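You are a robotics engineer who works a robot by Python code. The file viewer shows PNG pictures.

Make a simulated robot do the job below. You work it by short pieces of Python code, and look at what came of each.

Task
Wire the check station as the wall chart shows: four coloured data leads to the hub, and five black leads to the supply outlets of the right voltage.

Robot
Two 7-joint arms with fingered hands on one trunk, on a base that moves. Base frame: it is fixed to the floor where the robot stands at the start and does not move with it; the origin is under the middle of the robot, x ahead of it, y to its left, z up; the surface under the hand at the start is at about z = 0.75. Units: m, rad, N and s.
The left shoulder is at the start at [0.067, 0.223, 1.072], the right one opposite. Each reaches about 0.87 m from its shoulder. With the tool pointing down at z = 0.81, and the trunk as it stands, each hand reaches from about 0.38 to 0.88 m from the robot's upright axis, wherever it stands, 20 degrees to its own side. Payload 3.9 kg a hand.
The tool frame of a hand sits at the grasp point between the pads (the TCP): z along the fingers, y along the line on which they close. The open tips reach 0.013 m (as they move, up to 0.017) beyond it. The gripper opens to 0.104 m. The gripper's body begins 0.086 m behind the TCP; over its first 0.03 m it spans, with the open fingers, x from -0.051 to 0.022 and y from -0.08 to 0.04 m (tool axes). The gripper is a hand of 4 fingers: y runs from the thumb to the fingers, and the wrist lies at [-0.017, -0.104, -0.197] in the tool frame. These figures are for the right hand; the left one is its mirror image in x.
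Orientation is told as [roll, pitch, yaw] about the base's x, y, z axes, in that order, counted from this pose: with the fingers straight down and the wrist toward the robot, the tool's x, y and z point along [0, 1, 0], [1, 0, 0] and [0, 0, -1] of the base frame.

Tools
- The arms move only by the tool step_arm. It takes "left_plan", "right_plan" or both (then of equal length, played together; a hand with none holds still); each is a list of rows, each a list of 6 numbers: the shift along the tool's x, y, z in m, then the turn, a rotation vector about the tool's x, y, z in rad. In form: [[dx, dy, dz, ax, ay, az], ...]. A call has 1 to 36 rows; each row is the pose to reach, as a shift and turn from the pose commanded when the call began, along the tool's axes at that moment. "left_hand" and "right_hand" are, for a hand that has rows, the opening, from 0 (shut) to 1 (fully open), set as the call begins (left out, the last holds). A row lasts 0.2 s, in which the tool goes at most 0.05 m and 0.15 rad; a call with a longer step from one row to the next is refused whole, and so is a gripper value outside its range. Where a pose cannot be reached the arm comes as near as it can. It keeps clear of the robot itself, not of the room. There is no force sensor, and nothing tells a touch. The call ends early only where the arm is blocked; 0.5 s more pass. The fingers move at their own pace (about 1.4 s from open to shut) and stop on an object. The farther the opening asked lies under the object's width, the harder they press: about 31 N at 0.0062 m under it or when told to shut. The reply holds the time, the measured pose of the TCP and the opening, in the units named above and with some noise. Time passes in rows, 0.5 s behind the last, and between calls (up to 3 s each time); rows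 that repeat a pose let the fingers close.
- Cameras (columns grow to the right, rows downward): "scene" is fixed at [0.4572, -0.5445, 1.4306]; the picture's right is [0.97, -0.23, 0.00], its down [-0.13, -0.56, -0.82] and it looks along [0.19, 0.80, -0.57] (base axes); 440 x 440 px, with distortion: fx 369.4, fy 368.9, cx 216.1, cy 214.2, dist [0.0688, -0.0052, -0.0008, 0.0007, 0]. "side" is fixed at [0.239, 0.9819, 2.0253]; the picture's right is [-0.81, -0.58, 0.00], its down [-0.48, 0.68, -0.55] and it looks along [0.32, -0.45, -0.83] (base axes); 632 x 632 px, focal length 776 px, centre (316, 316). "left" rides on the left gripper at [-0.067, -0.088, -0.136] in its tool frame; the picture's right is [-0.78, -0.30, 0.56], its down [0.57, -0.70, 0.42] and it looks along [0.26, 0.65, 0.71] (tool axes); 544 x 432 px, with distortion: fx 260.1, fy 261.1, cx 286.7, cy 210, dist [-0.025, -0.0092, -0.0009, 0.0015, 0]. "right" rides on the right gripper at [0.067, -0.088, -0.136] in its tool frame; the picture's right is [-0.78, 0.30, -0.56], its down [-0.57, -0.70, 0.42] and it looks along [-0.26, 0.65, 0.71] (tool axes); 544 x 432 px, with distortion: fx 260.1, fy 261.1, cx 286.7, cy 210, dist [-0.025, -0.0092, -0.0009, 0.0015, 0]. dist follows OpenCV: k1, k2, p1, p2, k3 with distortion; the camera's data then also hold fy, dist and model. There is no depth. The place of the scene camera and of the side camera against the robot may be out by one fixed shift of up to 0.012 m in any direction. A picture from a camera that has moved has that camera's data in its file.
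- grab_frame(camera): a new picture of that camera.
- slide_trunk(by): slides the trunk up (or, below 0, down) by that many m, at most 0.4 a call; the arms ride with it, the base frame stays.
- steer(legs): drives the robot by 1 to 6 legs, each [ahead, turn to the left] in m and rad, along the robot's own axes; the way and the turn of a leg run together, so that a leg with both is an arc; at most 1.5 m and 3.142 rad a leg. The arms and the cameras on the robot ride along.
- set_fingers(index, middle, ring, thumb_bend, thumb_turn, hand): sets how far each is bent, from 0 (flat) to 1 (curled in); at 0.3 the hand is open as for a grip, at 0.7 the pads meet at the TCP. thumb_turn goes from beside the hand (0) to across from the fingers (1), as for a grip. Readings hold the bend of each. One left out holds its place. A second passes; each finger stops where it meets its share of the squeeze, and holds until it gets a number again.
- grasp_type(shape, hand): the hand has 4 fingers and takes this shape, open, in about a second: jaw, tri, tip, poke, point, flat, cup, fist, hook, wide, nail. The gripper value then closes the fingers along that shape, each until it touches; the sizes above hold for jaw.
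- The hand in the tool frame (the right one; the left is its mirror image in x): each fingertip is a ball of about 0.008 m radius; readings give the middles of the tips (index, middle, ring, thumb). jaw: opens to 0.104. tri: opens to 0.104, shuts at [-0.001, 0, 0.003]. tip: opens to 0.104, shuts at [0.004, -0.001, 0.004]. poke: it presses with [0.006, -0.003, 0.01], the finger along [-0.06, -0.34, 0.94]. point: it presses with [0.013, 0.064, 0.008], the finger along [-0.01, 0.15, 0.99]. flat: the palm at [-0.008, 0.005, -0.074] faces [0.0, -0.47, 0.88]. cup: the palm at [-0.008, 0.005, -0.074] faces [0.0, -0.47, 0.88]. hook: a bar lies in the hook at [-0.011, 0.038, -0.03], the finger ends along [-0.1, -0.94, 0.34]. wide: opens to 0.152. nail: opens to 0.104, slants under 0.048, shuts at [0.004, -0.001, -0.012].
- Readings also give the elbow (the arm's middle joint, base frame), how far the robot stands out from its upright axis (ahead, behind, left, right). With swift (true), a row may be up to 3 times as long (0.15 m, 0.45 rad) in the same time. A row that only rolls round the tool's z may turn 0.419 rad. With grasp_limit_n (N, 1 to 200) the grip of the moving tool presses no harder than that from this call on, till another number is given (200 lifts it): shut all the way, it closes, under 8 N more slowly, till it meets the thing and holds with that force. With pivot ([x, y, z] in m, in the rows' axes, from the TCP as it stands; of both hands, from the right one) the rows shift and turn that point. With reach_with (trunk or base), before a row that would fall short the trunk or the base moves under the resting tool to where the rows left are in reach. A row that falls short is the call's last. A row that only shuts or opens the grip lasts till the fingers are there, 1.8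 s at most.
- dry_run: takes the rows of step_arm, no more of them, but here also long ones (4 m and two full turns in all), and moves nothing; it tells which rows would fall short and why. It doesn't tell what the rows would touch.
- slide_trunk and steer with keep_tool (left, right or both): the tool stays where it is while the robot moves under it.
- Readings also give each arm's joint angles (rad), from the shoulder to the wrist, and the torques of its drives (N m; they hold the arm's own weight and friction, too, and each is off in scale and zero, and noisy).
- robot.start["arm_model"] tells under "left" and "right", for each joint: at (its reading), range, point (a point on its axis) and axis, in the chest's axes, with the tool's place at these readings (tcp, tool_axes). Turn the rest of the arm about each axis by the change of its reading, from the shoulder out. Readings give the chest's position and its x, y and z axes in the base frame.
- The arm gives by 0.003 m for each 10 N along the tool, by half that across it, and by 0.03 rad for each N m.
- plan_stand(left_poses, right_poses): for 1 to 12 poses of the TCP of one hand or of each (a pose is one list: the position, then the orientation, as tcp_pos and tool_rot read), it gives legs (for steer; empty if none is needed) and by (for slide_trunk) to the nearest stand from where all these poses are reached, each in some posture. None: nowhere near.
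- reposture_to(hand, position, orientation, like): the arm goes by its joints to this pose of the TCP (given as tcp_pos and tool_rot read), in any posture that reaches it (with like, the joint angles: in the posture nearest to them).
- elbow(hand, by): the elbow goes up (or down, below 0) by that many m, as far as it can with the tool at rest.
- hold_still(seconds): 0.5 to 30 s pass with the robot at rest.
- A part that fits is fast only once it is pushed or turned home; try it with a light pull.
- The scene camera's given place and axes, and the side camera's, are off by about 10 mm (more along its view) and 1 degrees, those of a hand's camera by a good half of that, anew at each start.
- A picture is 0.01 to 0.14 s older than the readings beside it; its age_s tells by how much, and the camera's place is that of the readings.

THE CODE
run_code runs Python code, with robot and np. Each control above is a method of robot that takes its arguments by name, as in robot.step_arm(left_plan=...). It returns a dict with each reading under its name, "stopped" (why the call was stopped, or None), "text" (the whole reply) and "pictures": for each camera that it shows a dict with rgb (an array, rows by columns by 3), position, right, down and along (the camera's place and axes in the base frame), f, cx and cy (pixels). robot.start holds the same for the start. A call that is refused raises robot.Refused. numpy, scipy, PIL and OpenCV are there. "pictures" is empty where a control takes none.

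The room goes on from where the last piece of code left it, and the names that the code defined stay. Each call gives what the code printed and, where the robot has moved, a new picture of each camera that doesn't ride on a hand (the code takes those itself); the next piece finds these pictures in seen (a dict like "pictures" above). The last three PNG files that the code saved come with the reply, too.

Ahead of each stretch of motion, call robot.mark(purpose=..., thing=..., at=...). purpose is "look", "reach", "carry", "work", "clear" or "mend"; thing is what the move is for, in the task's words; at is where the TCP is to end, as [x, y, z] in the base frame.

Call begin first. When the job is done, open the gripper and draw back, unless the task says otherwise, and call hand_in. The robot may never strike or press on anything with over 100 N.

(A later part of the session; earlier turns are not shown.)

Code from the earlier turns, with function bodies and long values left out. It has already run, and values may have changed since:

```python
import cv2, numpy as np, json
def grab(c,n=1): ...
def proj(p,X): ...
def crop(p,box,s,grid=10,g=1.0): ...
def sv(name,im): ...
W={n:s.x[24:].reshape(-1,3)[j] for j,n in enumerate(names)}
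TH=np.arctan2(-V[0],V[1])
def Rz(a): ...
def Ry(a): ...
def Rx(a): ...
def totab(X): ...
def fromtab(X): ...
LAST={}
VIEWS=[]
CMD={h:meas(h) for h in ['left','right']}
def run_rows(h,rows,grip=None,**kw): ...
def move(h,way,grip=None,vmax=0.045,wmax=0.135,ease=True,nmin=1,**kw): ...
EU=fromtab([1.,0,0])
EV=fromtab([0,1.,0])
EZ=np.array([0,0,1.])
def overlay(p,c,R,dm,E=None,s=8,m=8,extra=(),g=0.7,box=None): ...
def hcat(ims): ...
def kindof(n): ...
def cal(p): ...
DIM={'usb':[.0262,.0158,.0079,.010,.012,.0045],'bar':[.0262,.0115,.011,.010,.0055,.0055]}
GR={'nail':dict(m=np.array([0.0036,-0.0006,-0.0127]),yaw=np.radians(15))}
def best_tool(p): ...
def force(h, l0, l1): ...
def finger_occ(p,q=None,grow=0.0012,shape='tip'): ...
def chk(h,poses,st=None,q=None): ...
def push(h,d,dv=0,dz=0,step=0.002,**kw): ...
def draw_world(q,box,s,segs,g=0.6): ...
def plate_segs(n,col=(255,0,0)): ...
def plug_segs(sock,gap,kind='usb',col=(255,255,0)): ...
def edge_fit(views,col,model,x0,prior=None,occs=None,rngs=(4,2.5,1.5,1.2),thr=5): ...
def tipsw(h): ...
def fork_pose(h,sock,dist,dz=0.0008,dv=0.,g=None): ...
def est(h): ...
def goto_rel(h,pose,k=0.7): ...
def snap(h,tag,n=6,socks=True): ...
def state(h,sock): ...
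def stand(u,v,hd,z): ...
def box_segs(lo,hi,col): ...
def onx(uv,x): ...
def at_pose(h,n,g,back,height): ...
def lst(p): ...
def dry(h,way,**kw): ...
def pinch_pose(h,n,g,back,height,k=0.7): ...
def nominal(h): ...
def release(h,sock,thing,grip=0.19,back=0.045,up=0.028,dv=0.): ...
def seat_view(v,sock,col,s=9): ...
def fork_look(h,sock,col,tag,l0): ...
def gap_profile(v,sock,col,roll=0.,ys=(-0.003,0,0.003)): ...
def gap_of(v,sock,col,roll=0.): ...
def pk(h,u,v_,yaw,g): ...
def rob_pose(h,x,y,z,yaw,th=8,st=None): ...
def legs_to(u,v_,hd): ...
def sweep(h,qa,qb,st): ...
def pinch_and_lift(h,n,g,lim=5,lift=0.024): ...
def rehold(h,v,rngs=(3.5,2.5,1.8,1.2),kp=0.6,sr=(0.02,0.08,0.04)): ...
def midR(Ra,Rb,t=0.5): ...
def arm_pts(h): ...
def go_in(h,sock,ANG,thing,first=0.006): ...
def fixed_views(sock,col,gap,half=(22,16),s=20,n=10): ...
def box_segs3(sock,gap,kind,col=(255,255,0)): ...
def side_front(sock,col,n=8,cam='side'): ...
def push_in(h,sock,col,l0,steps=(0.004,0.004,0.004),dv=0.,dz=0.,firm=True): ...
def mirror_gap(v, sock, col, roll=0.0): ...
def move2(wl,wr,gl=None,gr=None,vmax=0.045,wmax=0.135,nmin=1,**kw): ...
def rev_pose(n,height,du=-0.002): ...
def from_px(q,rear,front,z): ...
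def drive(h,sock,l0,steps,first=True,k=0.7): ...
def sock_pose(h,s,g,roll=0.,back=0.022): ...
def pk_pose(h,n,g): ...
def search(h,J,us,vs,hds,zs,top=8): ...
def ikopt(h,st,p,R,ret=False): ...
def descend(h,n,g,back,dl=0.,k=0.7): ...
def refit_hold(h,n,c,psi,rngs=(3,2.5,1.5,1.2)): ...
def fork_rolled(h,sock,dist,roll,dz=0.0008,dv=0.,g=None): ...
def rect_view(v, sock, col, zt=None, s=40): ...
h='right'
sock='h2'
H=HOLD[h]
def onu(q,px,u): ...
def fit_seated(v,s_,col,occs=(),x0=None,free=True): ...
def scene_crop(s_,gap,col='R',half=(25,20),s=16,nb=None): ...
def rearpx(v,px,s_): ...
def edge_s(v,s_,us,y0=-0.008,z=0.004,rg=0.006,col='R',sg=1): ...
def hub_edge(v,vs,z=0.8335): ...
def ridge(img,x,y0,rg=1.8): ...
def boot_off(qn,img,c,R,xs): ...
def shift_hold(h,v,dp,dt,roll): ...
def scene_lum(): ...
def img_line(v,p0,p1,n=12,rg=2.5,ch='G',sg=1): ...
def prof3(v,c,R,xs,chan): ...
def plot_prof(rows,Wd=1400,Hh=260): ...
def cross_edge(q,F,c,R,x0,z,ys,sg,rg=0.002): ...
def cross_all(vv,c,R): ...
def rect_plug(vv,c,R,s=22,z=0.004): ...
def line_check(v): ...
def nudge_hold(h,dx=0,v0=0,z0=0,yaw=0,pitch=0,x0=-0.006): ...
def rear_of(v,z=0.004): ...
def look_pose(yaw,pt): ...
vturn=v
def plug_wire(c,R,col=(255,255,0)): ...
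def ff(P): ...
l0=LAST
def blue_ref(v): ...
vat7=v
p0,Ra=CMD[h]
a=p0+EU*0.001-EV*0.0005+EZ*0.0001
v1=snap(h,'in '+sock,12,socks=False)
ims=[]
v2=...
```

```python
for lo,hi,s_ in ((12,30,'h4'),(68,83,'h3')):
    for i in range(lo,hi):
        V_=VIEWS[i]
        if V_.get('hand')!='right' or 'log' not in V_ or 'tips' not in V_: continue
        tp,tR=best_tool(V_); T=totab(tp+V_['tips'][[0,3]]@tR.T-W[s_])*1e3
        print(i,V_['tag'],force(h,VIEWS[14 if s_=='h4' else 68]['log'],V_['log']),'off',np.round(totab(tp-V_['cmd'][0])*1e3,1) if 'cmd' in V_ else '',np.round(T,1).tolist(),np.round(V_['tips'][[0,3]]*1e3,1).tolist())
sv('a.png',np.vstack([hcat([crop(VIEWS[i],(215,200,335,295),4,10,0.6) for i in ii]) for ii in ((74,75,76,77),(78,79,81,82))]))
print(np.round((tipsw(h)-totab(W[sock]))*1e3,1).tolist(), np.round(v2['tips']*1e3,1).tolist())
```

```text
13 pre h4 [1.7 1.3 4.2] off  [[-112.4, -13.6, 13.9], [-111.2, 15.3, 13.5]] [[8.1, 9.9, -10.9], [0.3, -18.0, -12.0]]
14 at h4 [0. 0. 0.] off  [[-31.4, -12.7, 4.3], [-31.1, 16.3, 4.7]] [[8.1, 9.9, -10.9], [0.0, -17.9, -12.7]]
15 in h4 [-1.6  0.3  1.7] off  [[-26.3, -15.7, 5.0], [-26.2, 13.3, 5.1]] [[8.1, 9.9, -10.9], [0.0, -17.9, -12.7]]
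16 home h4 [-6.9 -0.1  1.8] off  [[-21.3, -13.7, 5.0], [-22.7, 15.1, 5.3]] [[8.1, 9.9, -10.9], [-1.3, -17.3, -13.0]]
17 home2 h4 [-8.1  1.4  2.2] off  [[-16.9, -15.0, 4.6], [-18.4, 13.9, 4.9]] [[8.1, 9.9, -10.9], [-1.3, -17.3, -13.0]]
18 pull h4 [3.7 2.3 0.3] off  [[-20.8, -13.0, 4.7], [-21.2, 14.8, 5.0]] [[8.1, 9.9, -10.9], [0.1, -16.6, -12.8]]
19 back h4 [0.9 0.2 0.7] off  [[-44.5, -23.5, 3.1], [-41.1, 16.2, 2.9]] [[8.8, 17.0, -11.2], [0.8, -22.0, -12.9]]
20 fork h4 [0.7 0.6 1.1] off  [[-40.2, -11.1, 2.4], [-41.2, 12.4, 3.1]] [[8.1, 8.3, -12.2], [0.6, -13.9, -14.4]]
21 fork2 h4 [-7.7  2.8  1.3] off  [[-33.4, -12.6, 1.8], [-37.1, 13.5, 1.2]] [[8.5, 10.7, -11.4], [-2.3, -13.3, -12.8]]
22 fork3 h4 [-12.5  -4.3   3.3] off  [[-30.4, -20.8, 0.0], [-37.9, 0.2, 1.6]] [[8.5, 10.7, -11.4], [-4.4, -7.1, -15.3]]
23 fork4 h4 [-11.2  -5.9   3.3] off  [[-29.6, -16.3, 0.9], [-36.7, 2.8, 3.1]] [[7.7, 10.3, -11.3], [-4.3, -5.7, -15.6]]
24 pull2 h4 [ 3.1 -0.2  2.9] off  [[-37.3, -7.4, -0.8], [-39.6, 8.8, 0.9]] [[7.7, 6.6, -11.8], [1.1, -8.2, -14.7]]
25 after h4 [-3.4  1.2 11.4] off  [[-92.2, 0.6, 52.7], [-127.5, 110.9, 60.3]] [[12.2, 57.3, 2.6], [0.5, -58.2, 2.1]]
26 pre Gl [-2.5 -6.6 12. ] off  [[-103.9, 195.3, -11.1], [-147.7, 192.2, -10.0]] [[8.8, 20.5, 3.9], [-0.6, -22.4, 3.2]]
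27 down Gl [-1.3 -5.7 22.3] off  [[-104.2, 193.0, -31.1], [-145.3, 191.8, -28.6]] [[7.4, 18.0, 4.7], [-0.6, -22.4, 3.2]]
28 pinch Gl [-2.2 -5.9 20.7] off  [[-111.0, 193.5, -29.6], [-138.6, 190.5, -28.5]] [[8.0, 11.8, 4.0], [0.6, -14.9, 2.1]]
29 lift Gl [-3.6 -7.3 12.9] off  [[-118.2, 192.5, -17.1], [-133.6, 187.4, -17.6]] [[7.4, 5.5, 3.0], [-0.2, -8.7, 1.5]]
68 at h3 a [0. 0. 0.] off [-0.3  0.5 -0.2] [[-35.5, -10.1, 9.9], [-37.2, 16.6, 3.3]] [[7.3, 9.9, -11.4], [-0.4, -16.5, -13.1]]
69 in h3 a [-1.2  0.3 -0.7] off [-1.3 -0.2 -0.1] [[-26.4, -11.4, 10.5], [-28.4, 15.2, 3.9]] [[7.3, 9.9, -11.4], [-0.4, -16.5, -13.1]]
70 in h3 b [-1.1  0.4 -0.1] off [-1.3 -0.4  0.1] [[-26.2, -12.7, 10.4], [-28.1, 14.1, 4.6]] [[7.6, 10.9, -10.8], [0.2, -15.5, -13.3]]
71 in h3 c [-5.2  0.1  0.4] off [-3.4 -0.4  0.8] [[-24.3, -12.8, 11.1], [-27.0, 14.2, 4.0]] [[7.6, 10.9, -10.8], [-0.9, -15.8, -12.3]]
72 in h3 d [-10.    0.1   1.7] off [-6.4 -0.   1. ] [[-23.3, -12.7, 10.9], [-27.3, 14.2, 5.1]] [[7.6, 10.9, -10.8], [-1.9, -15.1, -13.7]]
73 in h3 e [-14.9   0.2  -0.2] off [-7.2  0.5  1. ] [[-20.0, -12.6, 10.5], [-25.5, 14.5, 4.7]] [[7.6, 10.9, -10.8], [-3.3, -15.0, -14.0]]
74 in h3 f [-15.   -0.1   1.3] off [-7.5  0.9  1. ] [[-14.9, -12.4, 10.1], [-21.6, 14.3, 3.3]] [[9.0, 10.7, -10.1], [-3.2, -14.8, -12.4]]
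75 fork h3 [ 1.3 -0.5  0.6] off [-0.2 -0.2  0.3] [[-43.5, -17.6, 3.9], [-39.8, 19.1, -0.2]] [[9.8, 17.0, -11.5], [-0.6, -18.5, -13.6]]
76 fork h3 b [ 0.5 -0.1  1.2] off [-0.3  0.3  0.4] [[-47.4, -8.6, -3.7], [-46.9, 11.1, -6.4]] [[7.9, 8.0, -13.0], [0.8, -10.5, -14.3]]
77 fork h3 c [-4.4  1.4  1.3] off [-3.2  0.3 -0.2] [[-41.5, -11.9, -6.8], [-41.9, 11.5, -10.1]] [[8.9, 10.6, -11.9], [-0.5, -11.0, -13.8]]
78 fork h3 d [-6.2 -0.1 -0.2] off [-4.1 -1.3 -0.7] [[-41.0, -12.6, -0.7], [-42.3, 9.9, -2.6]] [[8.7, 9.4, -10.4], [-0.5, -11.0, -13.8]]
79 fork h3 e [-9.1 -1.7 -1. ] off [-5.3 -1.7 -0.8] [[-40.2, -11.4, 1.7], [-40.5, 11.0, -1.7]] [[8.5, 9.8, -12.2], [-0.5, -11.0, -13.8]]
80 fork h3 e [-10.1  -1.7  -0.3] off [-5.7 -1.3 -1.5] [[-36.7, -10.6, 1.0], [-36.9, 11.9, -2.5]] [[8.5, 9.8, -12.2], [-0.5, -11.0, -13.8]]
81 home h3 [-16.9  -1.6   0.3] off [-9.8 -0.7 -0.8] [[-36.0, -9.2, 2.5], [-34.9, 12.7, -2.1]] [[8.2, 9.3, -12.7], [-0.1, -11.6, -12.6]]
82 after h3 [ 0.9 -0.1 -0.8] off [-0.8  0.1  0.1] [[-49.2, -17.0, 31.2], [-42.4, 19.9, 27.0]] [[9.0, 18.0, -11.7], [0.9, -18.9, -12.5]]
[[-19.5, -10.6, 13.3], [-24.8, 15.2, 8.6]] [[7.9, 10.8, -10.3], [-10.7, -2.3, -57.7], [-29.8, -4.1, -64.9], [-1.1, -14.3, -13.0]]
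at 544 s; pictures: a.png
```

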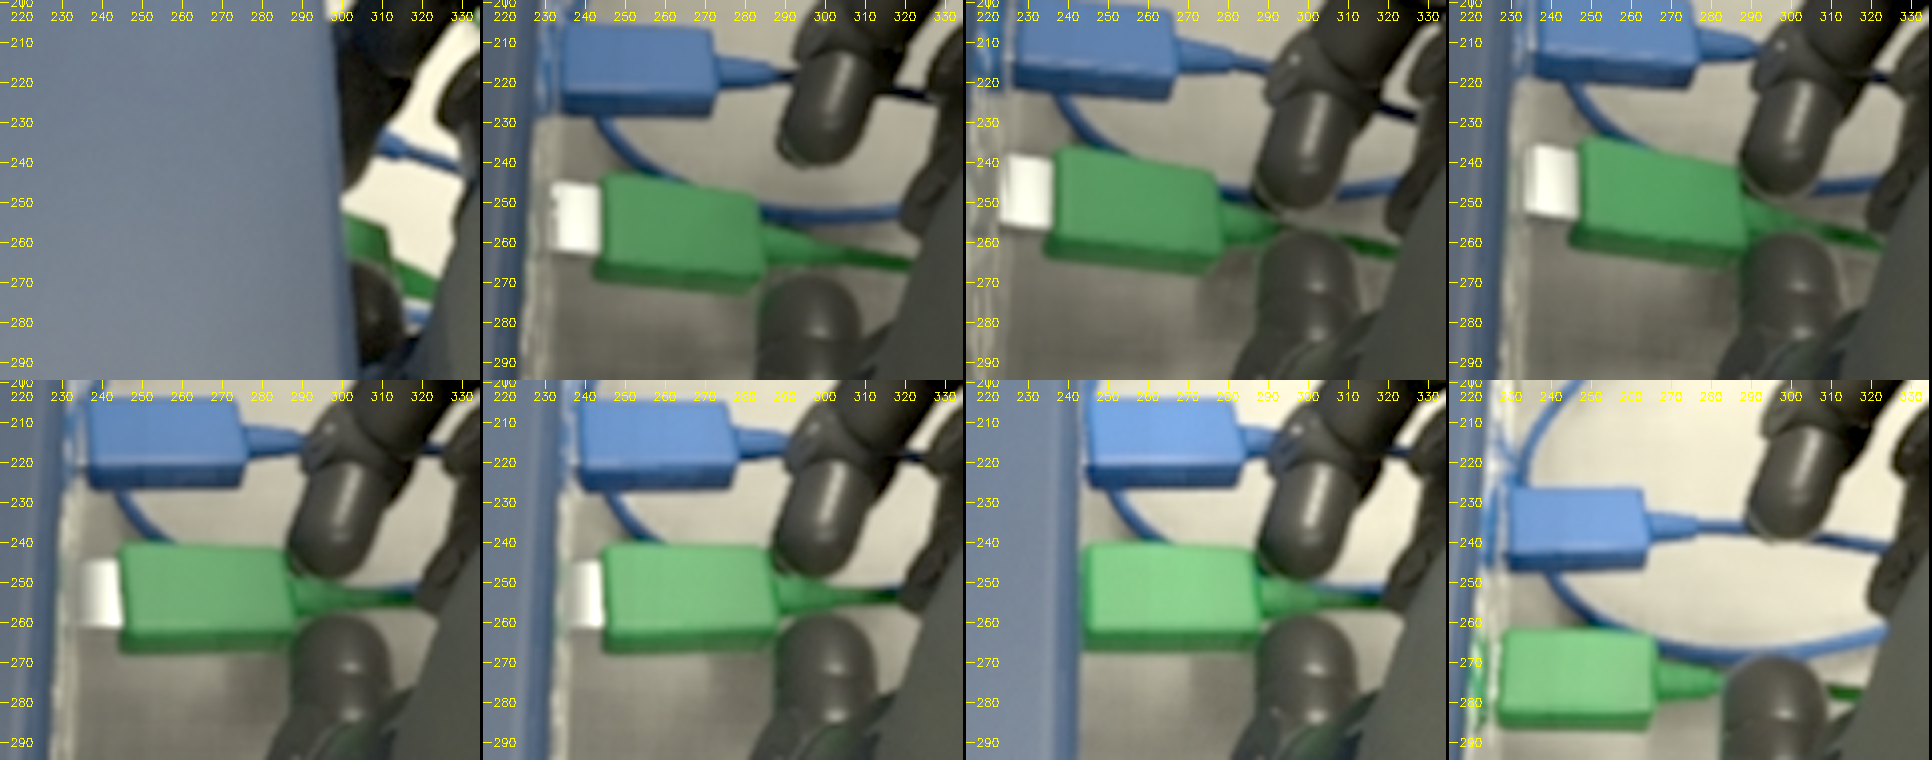

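```python
Pf=fork_pose(h,sock,0.046,0.003,0.0005,GR['forkn']); p0,Ra=CMD[h]
robot.mark(purpose='work',thing="red lead's plug: shift the fingers behind it to press it home",at=lst(Pf[0]))
move(h,[(p0-EU*0.0038-EZ*0.001,Ra),(p0-EU*0.004-EZ*0.0033,Ra)],vmax=0.003,ease=False)
run_rows(h,[[0.]*6],grip=0.205)
p0,Ra=CMD[h]; Pf=goto_rel(h,Pf,0.3); print(chk(h,[Pf]))
move(h,[(p0-EU*0.012+EZ*0.003,midR(Ra,Pf[1],0.4)),(Pf[0]+EZ*0.003,midR(Ra,Pf[1],0.9)),Pf],vmax=0.01,wmax=0.07)
l0=LAST; v,im=fork_look(h,sock,'R','fork '+sock,l0); vf=v
sv('a.png',hcat([crop(v,(205,195,335,300),6,10,0.6),draw_world(cal(v),(205,195,335,300),6,plug_segs('h2',0.0075,'usb')+plug_segs('h3',0.001,'usb'))])); sv('b.png',scene_crop(sock,0.0075))
```

```text
right rows 3 t 545.4 tab [0.9178 0.2631 0.7867] err mm [-2.3 -0.4  1. ] rot err [-0.006 -0.003 -0.003] w 0.006 margin 0.33 chest z 1.1618
right rows 1 t 546.9 tab [0.9198 0.2647 0.7843] err mm [-0.3  1.2 -1.4] rot err [-0.008  0.003  0.   ] w 0.0224 margin 0.33 chest z 1.1603
[0.36]
right rows 6 t 548.5 tab [0.8958 0.2663 0.7781] err mm [-0.6  1.4 -2.5] rot err [-0.004 -0.001  0.004] w 0.0224 margin 0.35 chest z 1.1603
   loc fork h2 0 socks; off command mm [-1.2  2.5 -2.3] mrad [-4. -1.  5.] px 
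   F [0. 0. 0.] [[-49.6, -16.1, 3.1], [-43.1, 22.5, -1.3]]
at 549 s; pictures: scene, side, a.png, b.png
```

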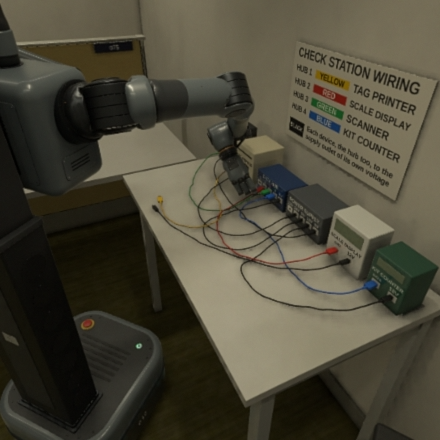

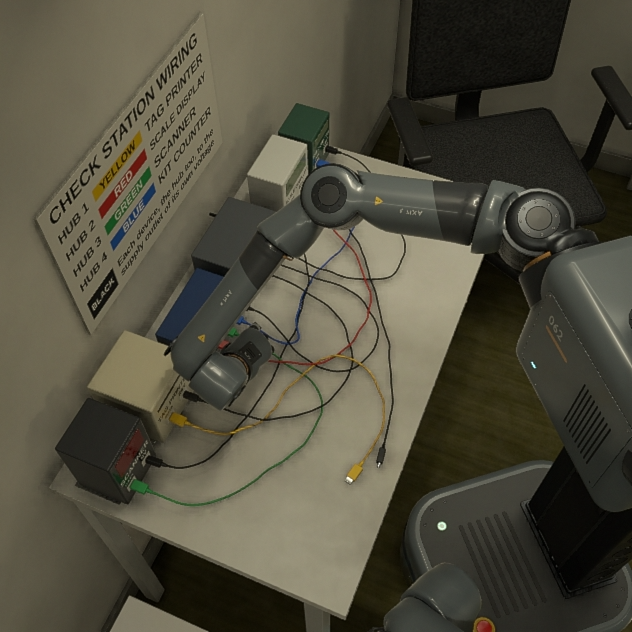

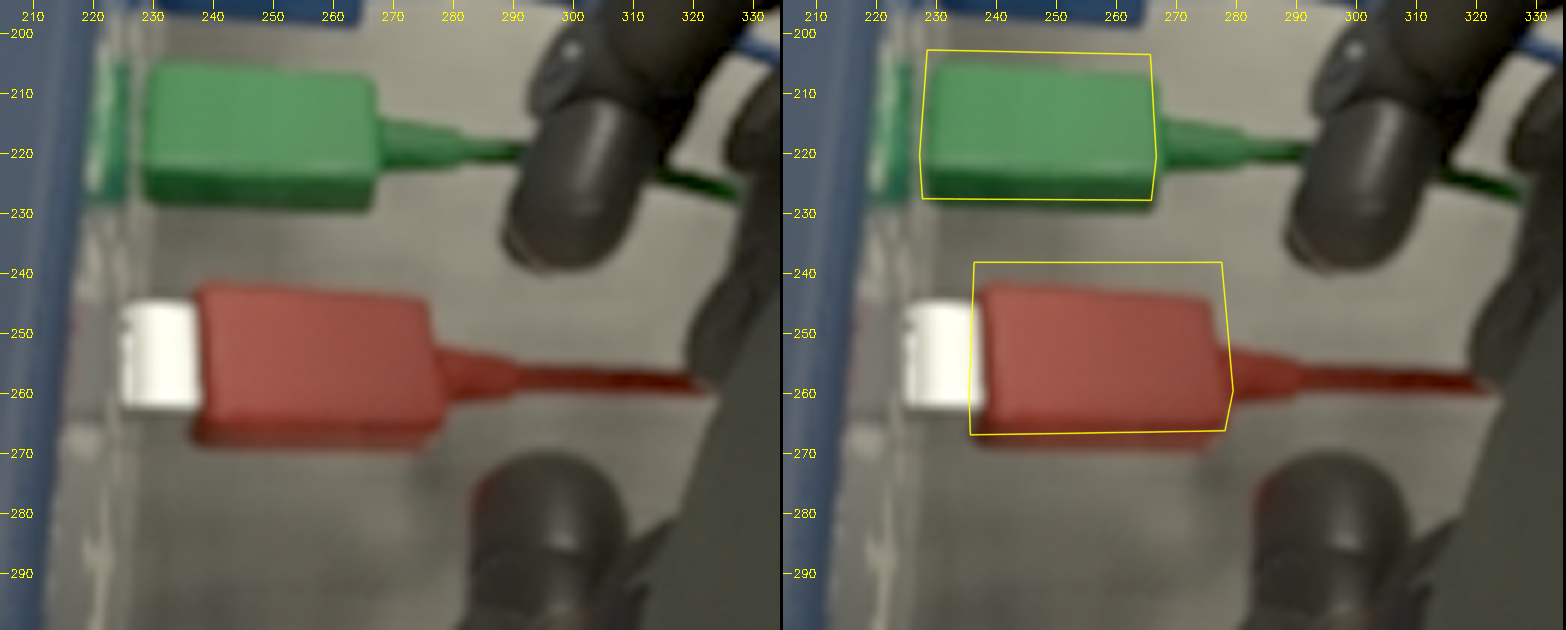

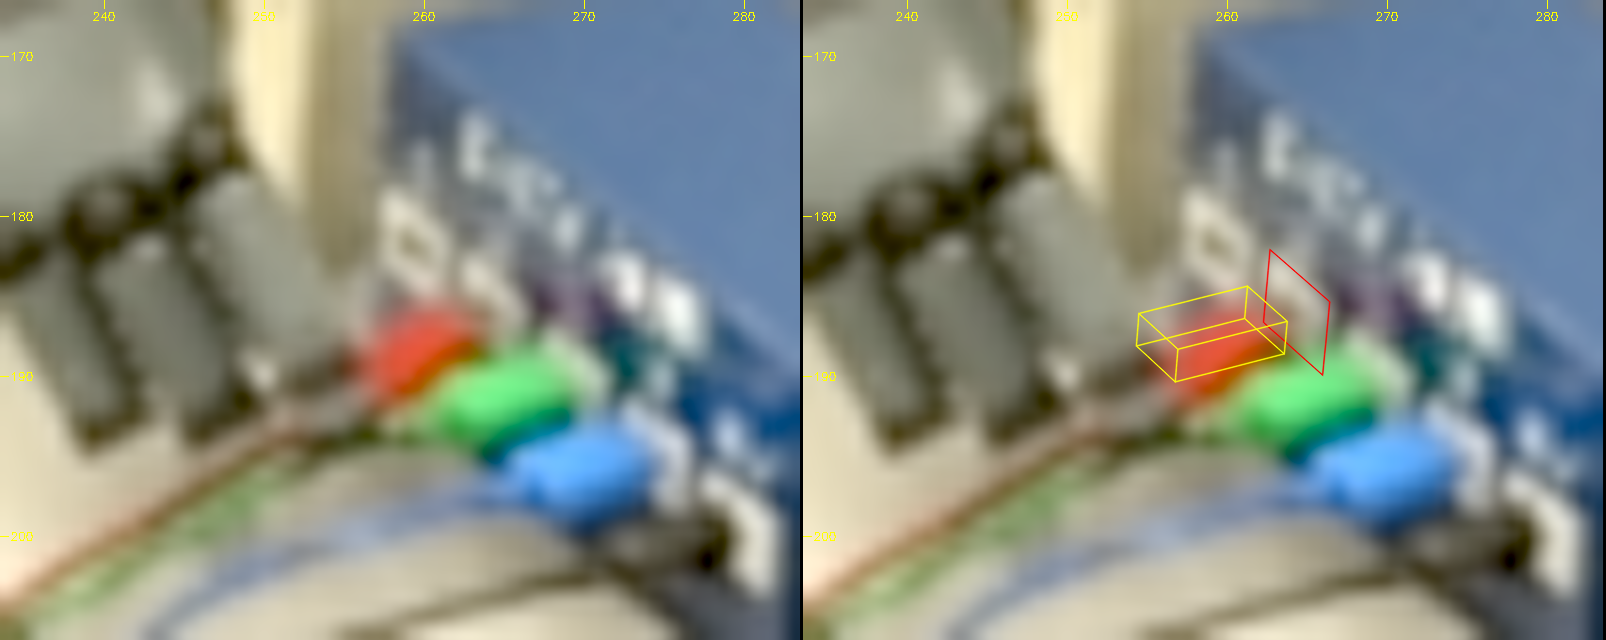

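```python
p0,Ra=CMD[h]
move(h,[(p0+fromtab([-0.001,-0.0028,-0.004]),Ra),(p0+fromtab([-0.001,-0.003,-0.0095]),Ra)],grip=0.12,vmax=0.004,ease=False)
v,im=fork_look(h,sock,'R','fork '+sock,l0); print('blue',blue_ref(v),np.round(v['tips'][[0,3]]*1e3,1).tolist())
sv('a.png',hcat([crop(vf,(205,195,335,300),6,10,0.6),crop(v,(205,195,335,300),6,10,0.6)]))
```

```text
right rows 3 t 549.6 tab [0.8947 0.2626 0.7694] err mm [-0.8  0.7 -1.7] rot err [-0.006  0.     0.004] w 0.0108 margin 0.37 chest z 1.1603
   loc fork h2 0 socks; off command mm [-1.   1.6 -1.3] mrad [-5. -0.  5.] px 
   F [ 0.5 -1.   1.1] [[-49.2, -13.9, -5.5], [-45.5, 13.6, -10.4]]
blue 9.85 [[7.9, 11.8, -12.0], [-0.2, -15.2, -11.8]]
at 550 s; pictures: scene, side, a.png
```

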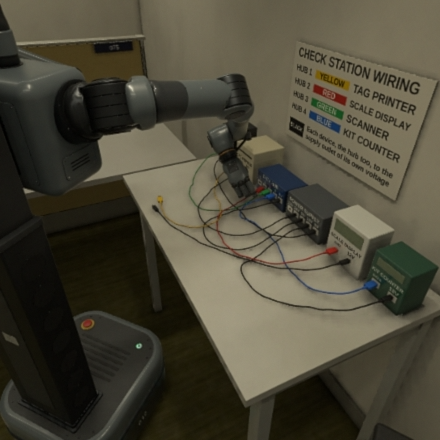

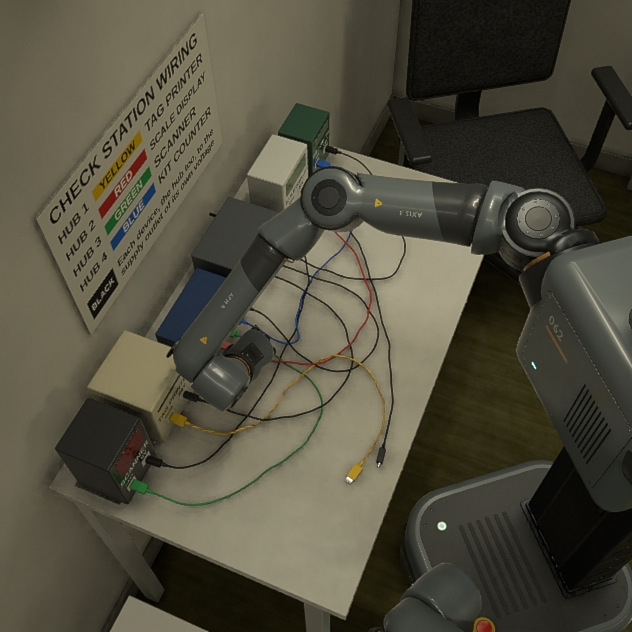

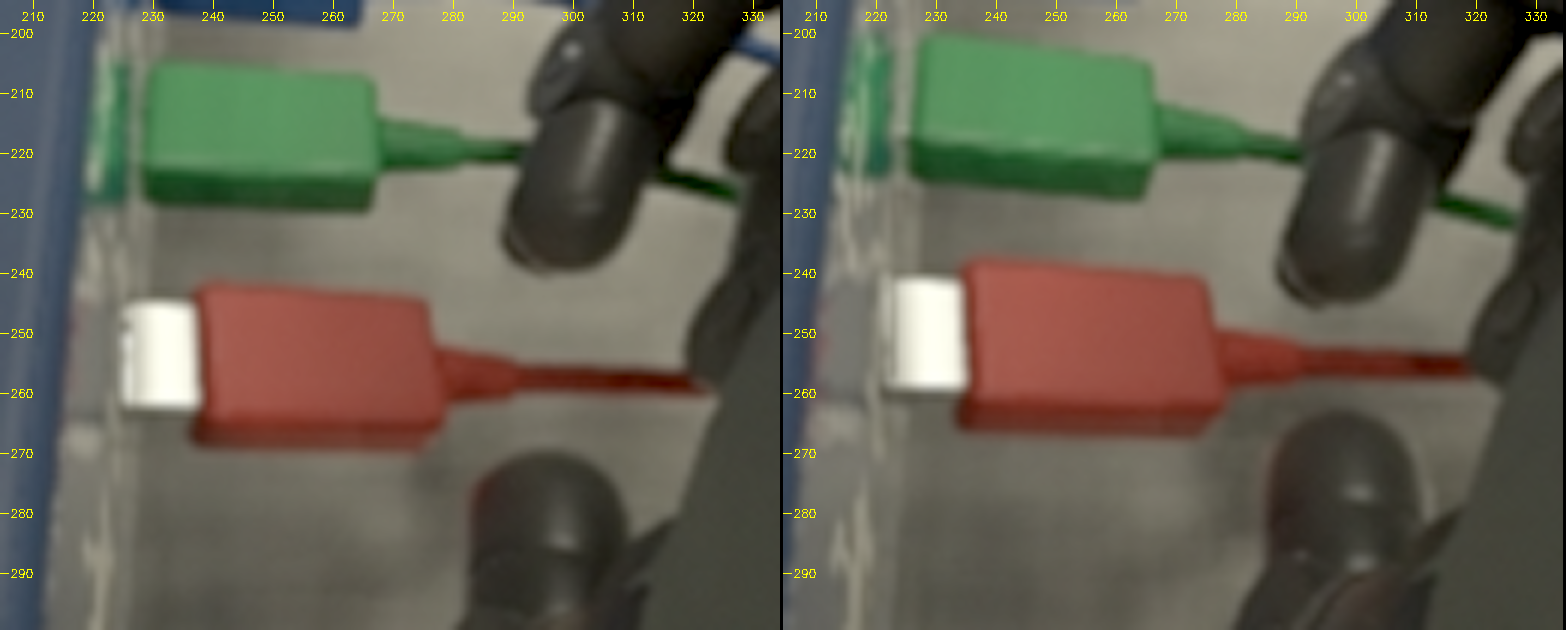

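```python
p0,Ra=CMD[h]
move(h,[(p0+fromtab([0.008,0,0.0003]),Ra)],grip=0.05,vmax=0.002,ease=False)
v,im1=fork_look(h,sock,'R','fork '+sock,l0); vf1=v
T=(tipsw(h)-totab(W[sock])).mean(0)
if T[0]>-0.0435 and force(h,l0,LAST)[0]<-2.5:
    p0,Ra=CMD[h]; move(h,[(p0+fromtab([0.0015,-0.3*T[1],0.0078]),Ra)],vmax=0.002,ease=False)
    v,im2=fork_look(h,sock,'R','fork '+sock,l0)
sv('a.png',hcat([crop(vf1,(205,195,335,300),6,10,0.6),crop(v,(205,195,335,300),6,10,0.6)]))
```

```text
right rows 5 t 551.0 tab [0.9031 0.2644 0.7708] err mm [-0.4  2.5 -0.6] rot err [-0.004 -0.001  0.004] w 0.004 margin 0.37 chest z 1.1603
   loc fork h2 0 socks; off command mm [-2.2  2.9 -1.4] mrad [-5. -0.  5.] px 
   F [-2.5  0.7  0.2] [[-40.9, -11.2, -6.0], [-40.4, 11.1, -9.1]]
at 551 s; pictures: scene, side, a.png
```

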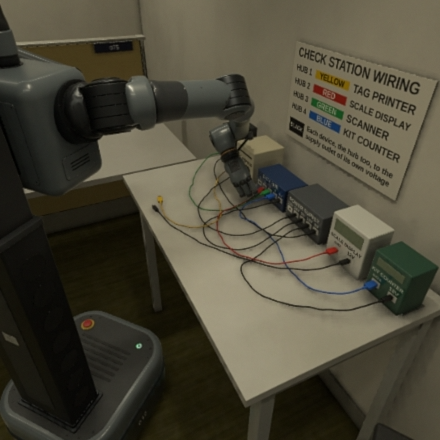

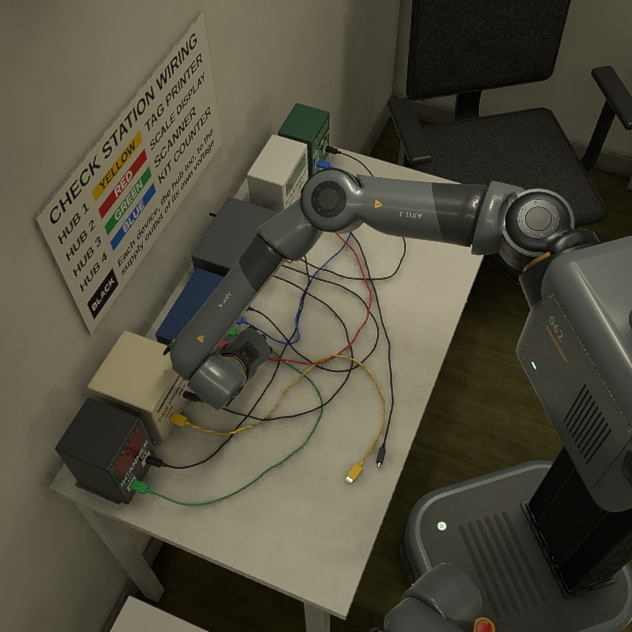

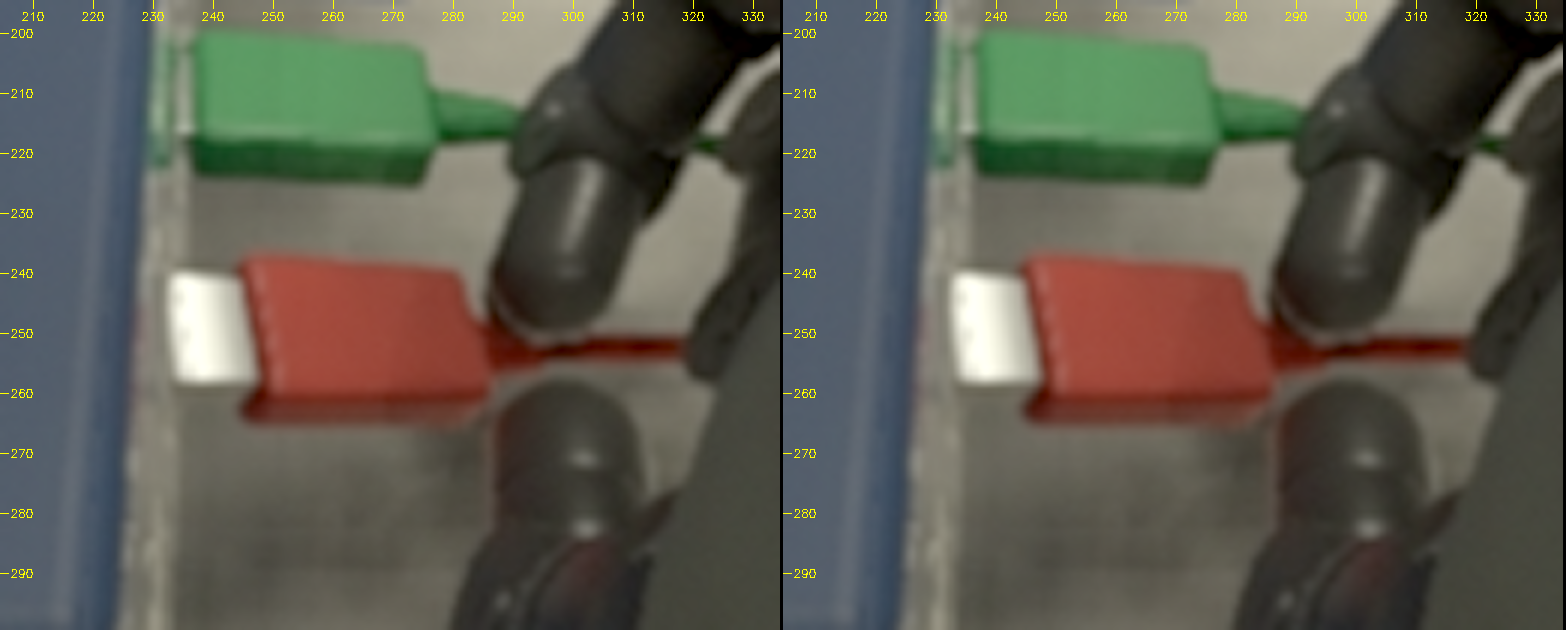

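```python
def fit_sock(v,s_,col,x0,rngs=(4,2.5,1.5,1.2)):
    q=cal(v); dm=DIM[kindof(col)]; L=dm[0]/2+dm[3]
    def model(x,i):
        R=Rz(TH+x[5])@Ry(x[4])@Rx(x[3]); return W[s_]+fromtab(x[:3])-R[:,0]*L,R,[dm[0]+0.0005,dm[1]+0.0005]+dm[2:]
    x0=np.array(x0,float); x,Es,rs=edge_fit([q],col,model,x0,prior=lambda x:(x-np.r_[x0[0],0,0,0,x0[4],0])/np.array([0.003,0.0007,0.0005,0.08,0.3,0.15])*2,occs=[finger_occ(v,shape='nail')],rngs=rngs)
    c,R,d2=model(x,0); print(v['tag'],'tip',np.round(x[:3]*1e3,1),'rpy',np.round(np.degrees(x[3:]),1),rs,'rear',np.round(totab(c-R[:,0]*0.0133-W[s_])*1e3,1))
    return c,R,overlay(q,c,R,d2,Es[0],7,18,[(o[0],o[2]) for o in finger_occ(v,grow=0,shape='nail')[::2]])
ims=[]
for vv,p_ in ((vf,-0.2),(VIEWS[-2],-0.2),(vf1,-0.3)):
    try: ims.append(fit_sock(vv,sock,'R',[0.002,0,0,0,p_,0])[2])
    except Exception as ex: print(ex)
sv('a.png',hcat(ims)); sv('b.png',scene_crop(sock,0.0075))
ps=grab('side',12); qs=cal(dict(ps,cam='side',hand=None)); u_=proj(qs,W[sock]-EU*0.02)[0].astype(int); bx2=(u_[0]-15,u_[1]-18,u_[0]+25,u_[1]+15)
sv('c.png',hcat([crop(qs,bx2,18,10,0.6),draw_world(qs,bx2,18,plate_segs(sock)+box_segs3(sock,0.0075,'usb'))]))
```

```text
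fork h2 tip [ 1.8  1.3 -0.1] rpy [ -4.7 -14.2   5.5] [(87, 0.08)] rear [-33.6  -2.1  -9.1]
fork h2 tip [ 2.4  0.2 -0. ] rpy [ -5.5 -14.3   5. ] [(92, 0.1)] rear [-33.   -2.9  -9.1]
fork h2 tip [ 2.1  1.1 -0.1] rpy [ -4.7 -21.4  11.9] [(82, 0.07)] rear [-31.3  -5.9 -13.5]
at 551 s; pictures: b.png, c.png
```

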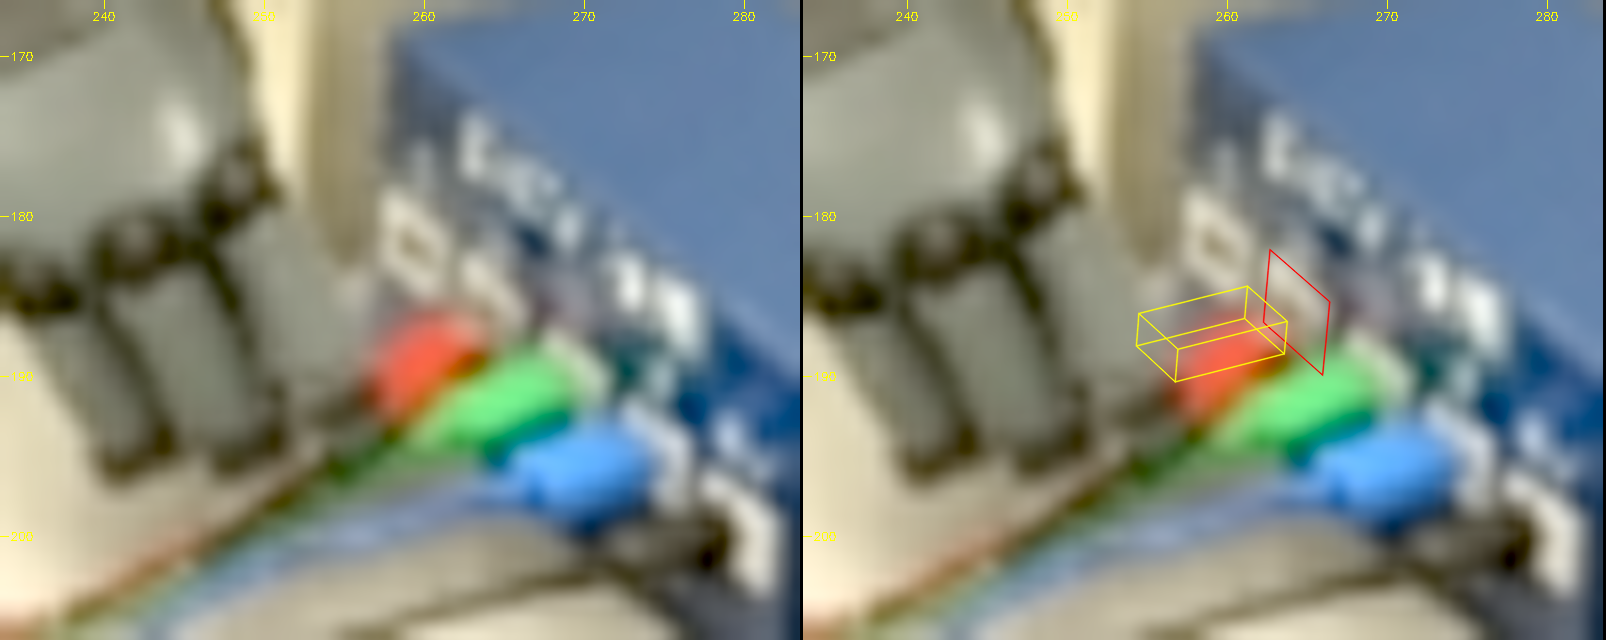

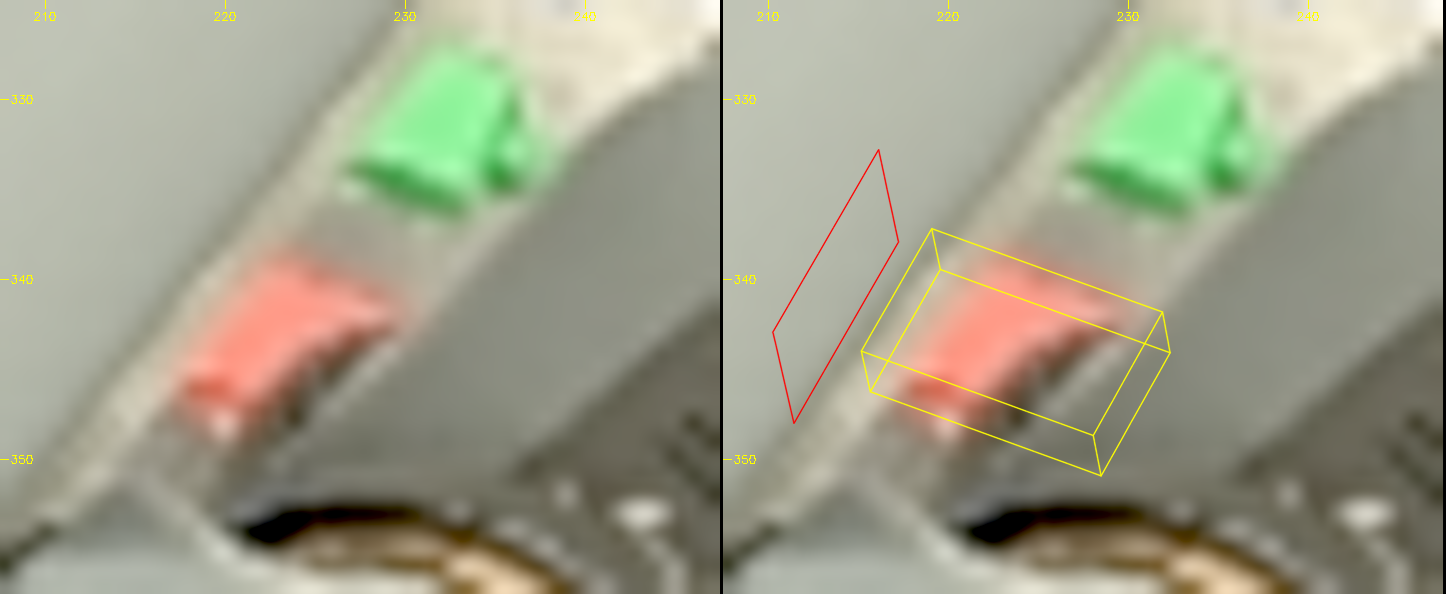

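```python
robot.mark(purpose='mend',thing="red lead's plug, drooping in hub socket 2",at=lst(CMD[h][0]+EZ*0.004))
p0,Ra=CMD[h]; move(h,[(p0+fromtab([-0.001,0,0.0045]),Ra)],vmax=0.0023,ease=False)
move(h,[(p0+fromtab([-0.007,-0.002,0.003]),Ra)],grip=0.17,vmax=0.0023,ease=False)
v,im=fork_look(h,sock,'R','fork '+sock,l0); vf2=v; c,R,im=fit_sock(v,sock,'R',[0.002,0,0,0,-0.28,0.1]); print('blue',blue_ref(v))
sv('a.png',hcat([crop(v,(205,195,335,300),6,10,0.6),im])); sv('b.png',scene_crop(sock,0.0075))
```

```text
right rows 3 t 551.8 tab [0.9025 0.2643 0.7755] err mm [-0.   2.4 -0.4] rot err [-0.004 -0.001  0.002] w 0.0058 margin 0.36 chest z 1.1603
right rows 3 t 553.2 tab [0.8948 0.2624 0.7735] err mm [-1.6  2.5 -0.9] rot err [-0.006  0.     0.004] w 0.0202 margin 0.36 chest z 1.1603
   loc fork h2 0 socks; off command mm [-1.8  2.5 -0.9] mrad [-6. -1.  5.] px 
   F [0.3 0.6 0.8] [[-50.8, -21.5, -1.6], [-44.3, 15.2, -5.5]]
fork h2 tip [ 1.3  1.  -0.1] rpy [ -4.6 -18.6   6.3] [(88, 0.1)] rear [-33.3  -2.8 -11.8]
blue 10.4
at 553 s; pictures: scene, side, a.png, b.png
```

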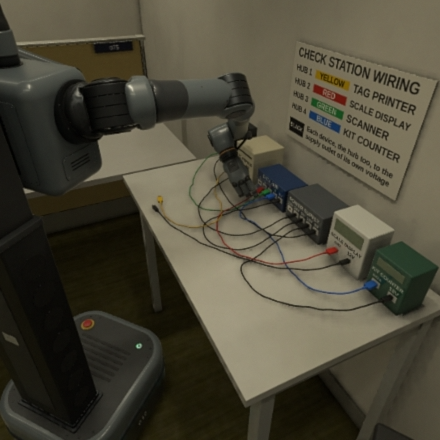

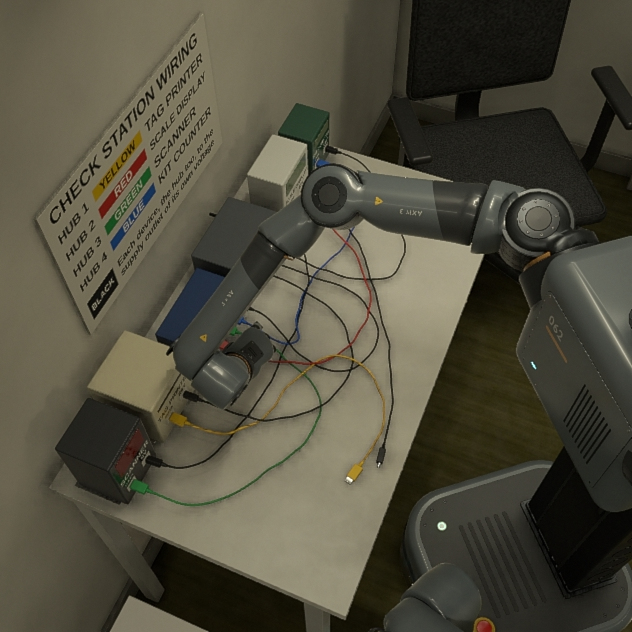

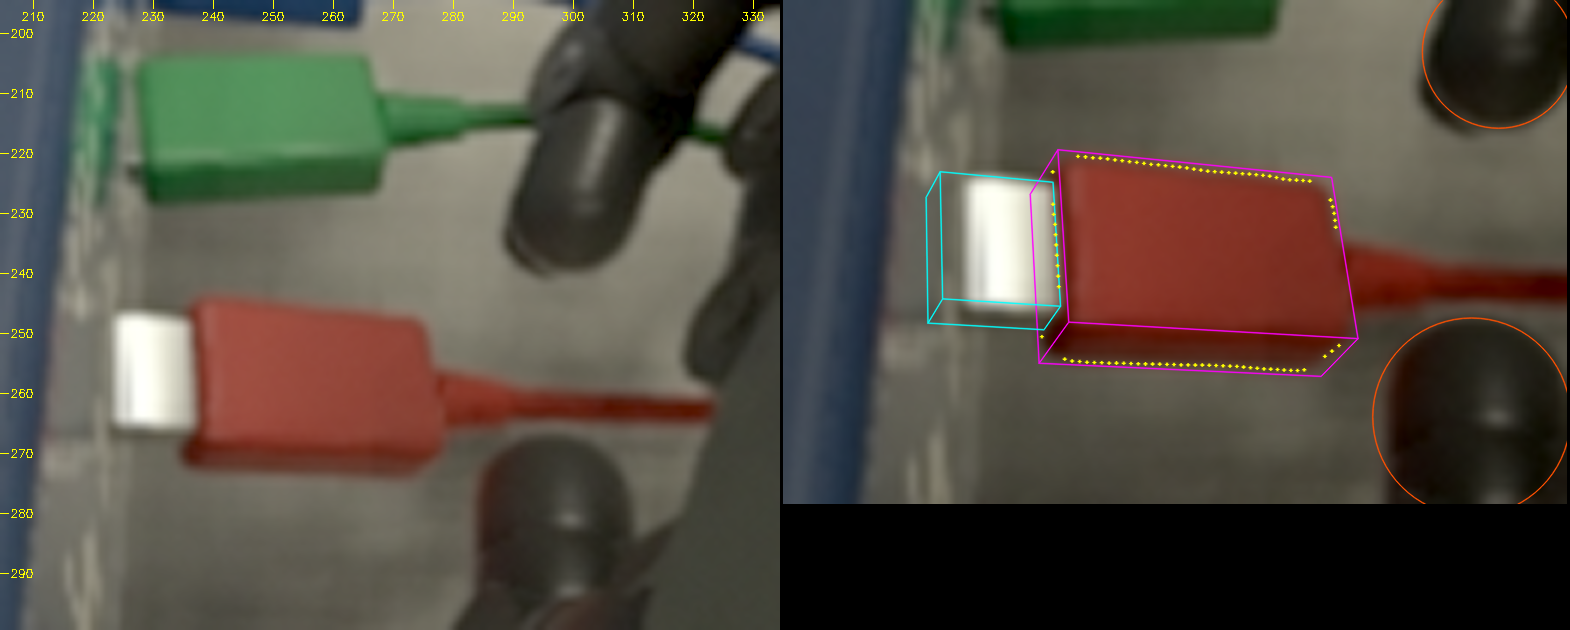

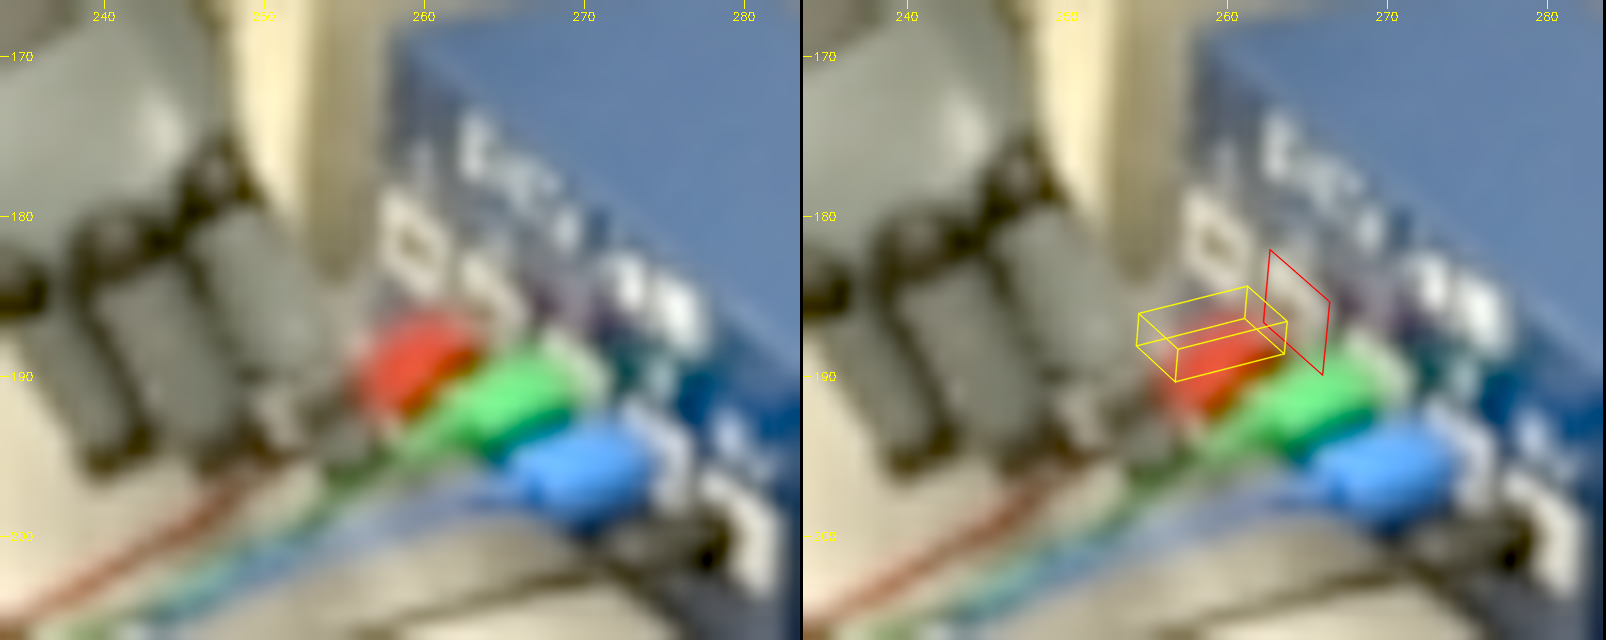

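```python
pn=grab('scene',40); qn=cal(dict(pn,cam='scene',hand=None)); ps=grab('side',30); qs=cal(dict(ps,cam='side',hand=None))
boot=[(c-R[:,0]*0.0133,c-R[:,0]*0.06,(0,255,255))]
u_=proj(qn,c)[0].astype(int); bx=(u_[0]-16,u_[1]-8,u_[0]+12,u_[1]+14); u2=proj(qs,c)[0].astype(int); bx2=(u2[0]-12,u2[1]-20,u2[0]+16,u2[1]+10)
sv('a.png',hcat([crop(qn,bx,30,5,0.6),draw_world(qn,bx,30,plug_wire(c,R)+boot)])); sv('b.png',hcat([crop(qs,bx2,26,5,0.6),draw_world(qs,bx2,26,plug_wire(c,R)+boot)]))
cg,Rg,img=fit_sock(v,'h3','G',[0.009,0,0,0,-0.05,0.05]); _=fit_sock(vf,'h3','G',[0.009,0,0,0,-0.05,0.0]); _=fit_sock(vf1,'h3','G',[0.009,0,0,0,-0.05,0.0]); _=fit_sock(vturn,'h3','G',[0.009,0,0,0,-0.05,0.0])
for i in (75,76,77,78): _=fit_sock(VIEWS[i],'h3','G',[0.002,0,0,0,-0.2 if i<78 else -0.05,0.0])
```

```text
fork h2 tip [8.1 0.7 0. ] rpy [-0.1 -1.3  4.6] [(85, 0.12)] rear [-28.5  -2.2  -0.8]
fork h2 tip [8.5 0.7 0.1] rpy [-2.2 -2.7 -1.1] [(89, 0.12)] rear [-28.1   1.4  -1.7]
fork h2 tip [8.9 0.3 0. ] rpy [-1.1 -5.2  0.6] [(85, 0.1)] rear [-27.7  -0.1  -3.3]
turned h2 tip [9.4 0.4 2.2] rpy [ 2.3 -1.6 -2.2] [(112, 0.12)] rear [-27.2   1.8   1.1]
fork h3 tip [ 2.7 -0.8  0.1] rpy [ -3.2 -16.6   2.1] [(73, 0.09)] rear [-32.5  -2.1 -10.4]
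fork h3 b tip [ 2.4 -0.7  0.1] rpy [ -0.3 -14.8   0.5] [(75, 0.08)] rear [-33.1  -0.9  -9.3]
fork h3 c tip [ 1.5 -1.1  0. ] rpy [ -1.6 -20.3   3.3] [(71, 0.07)] rear [-32.9  -3.1 -12.7]
fork h3 d tip [ 2.4 -0.9  0.1] rpy [-0.6 -7.9  5.4] [(73, 0.14)] rear [-33.8  -4.3  -4.9]
at 553 s; pictures: a.png, b.png
```

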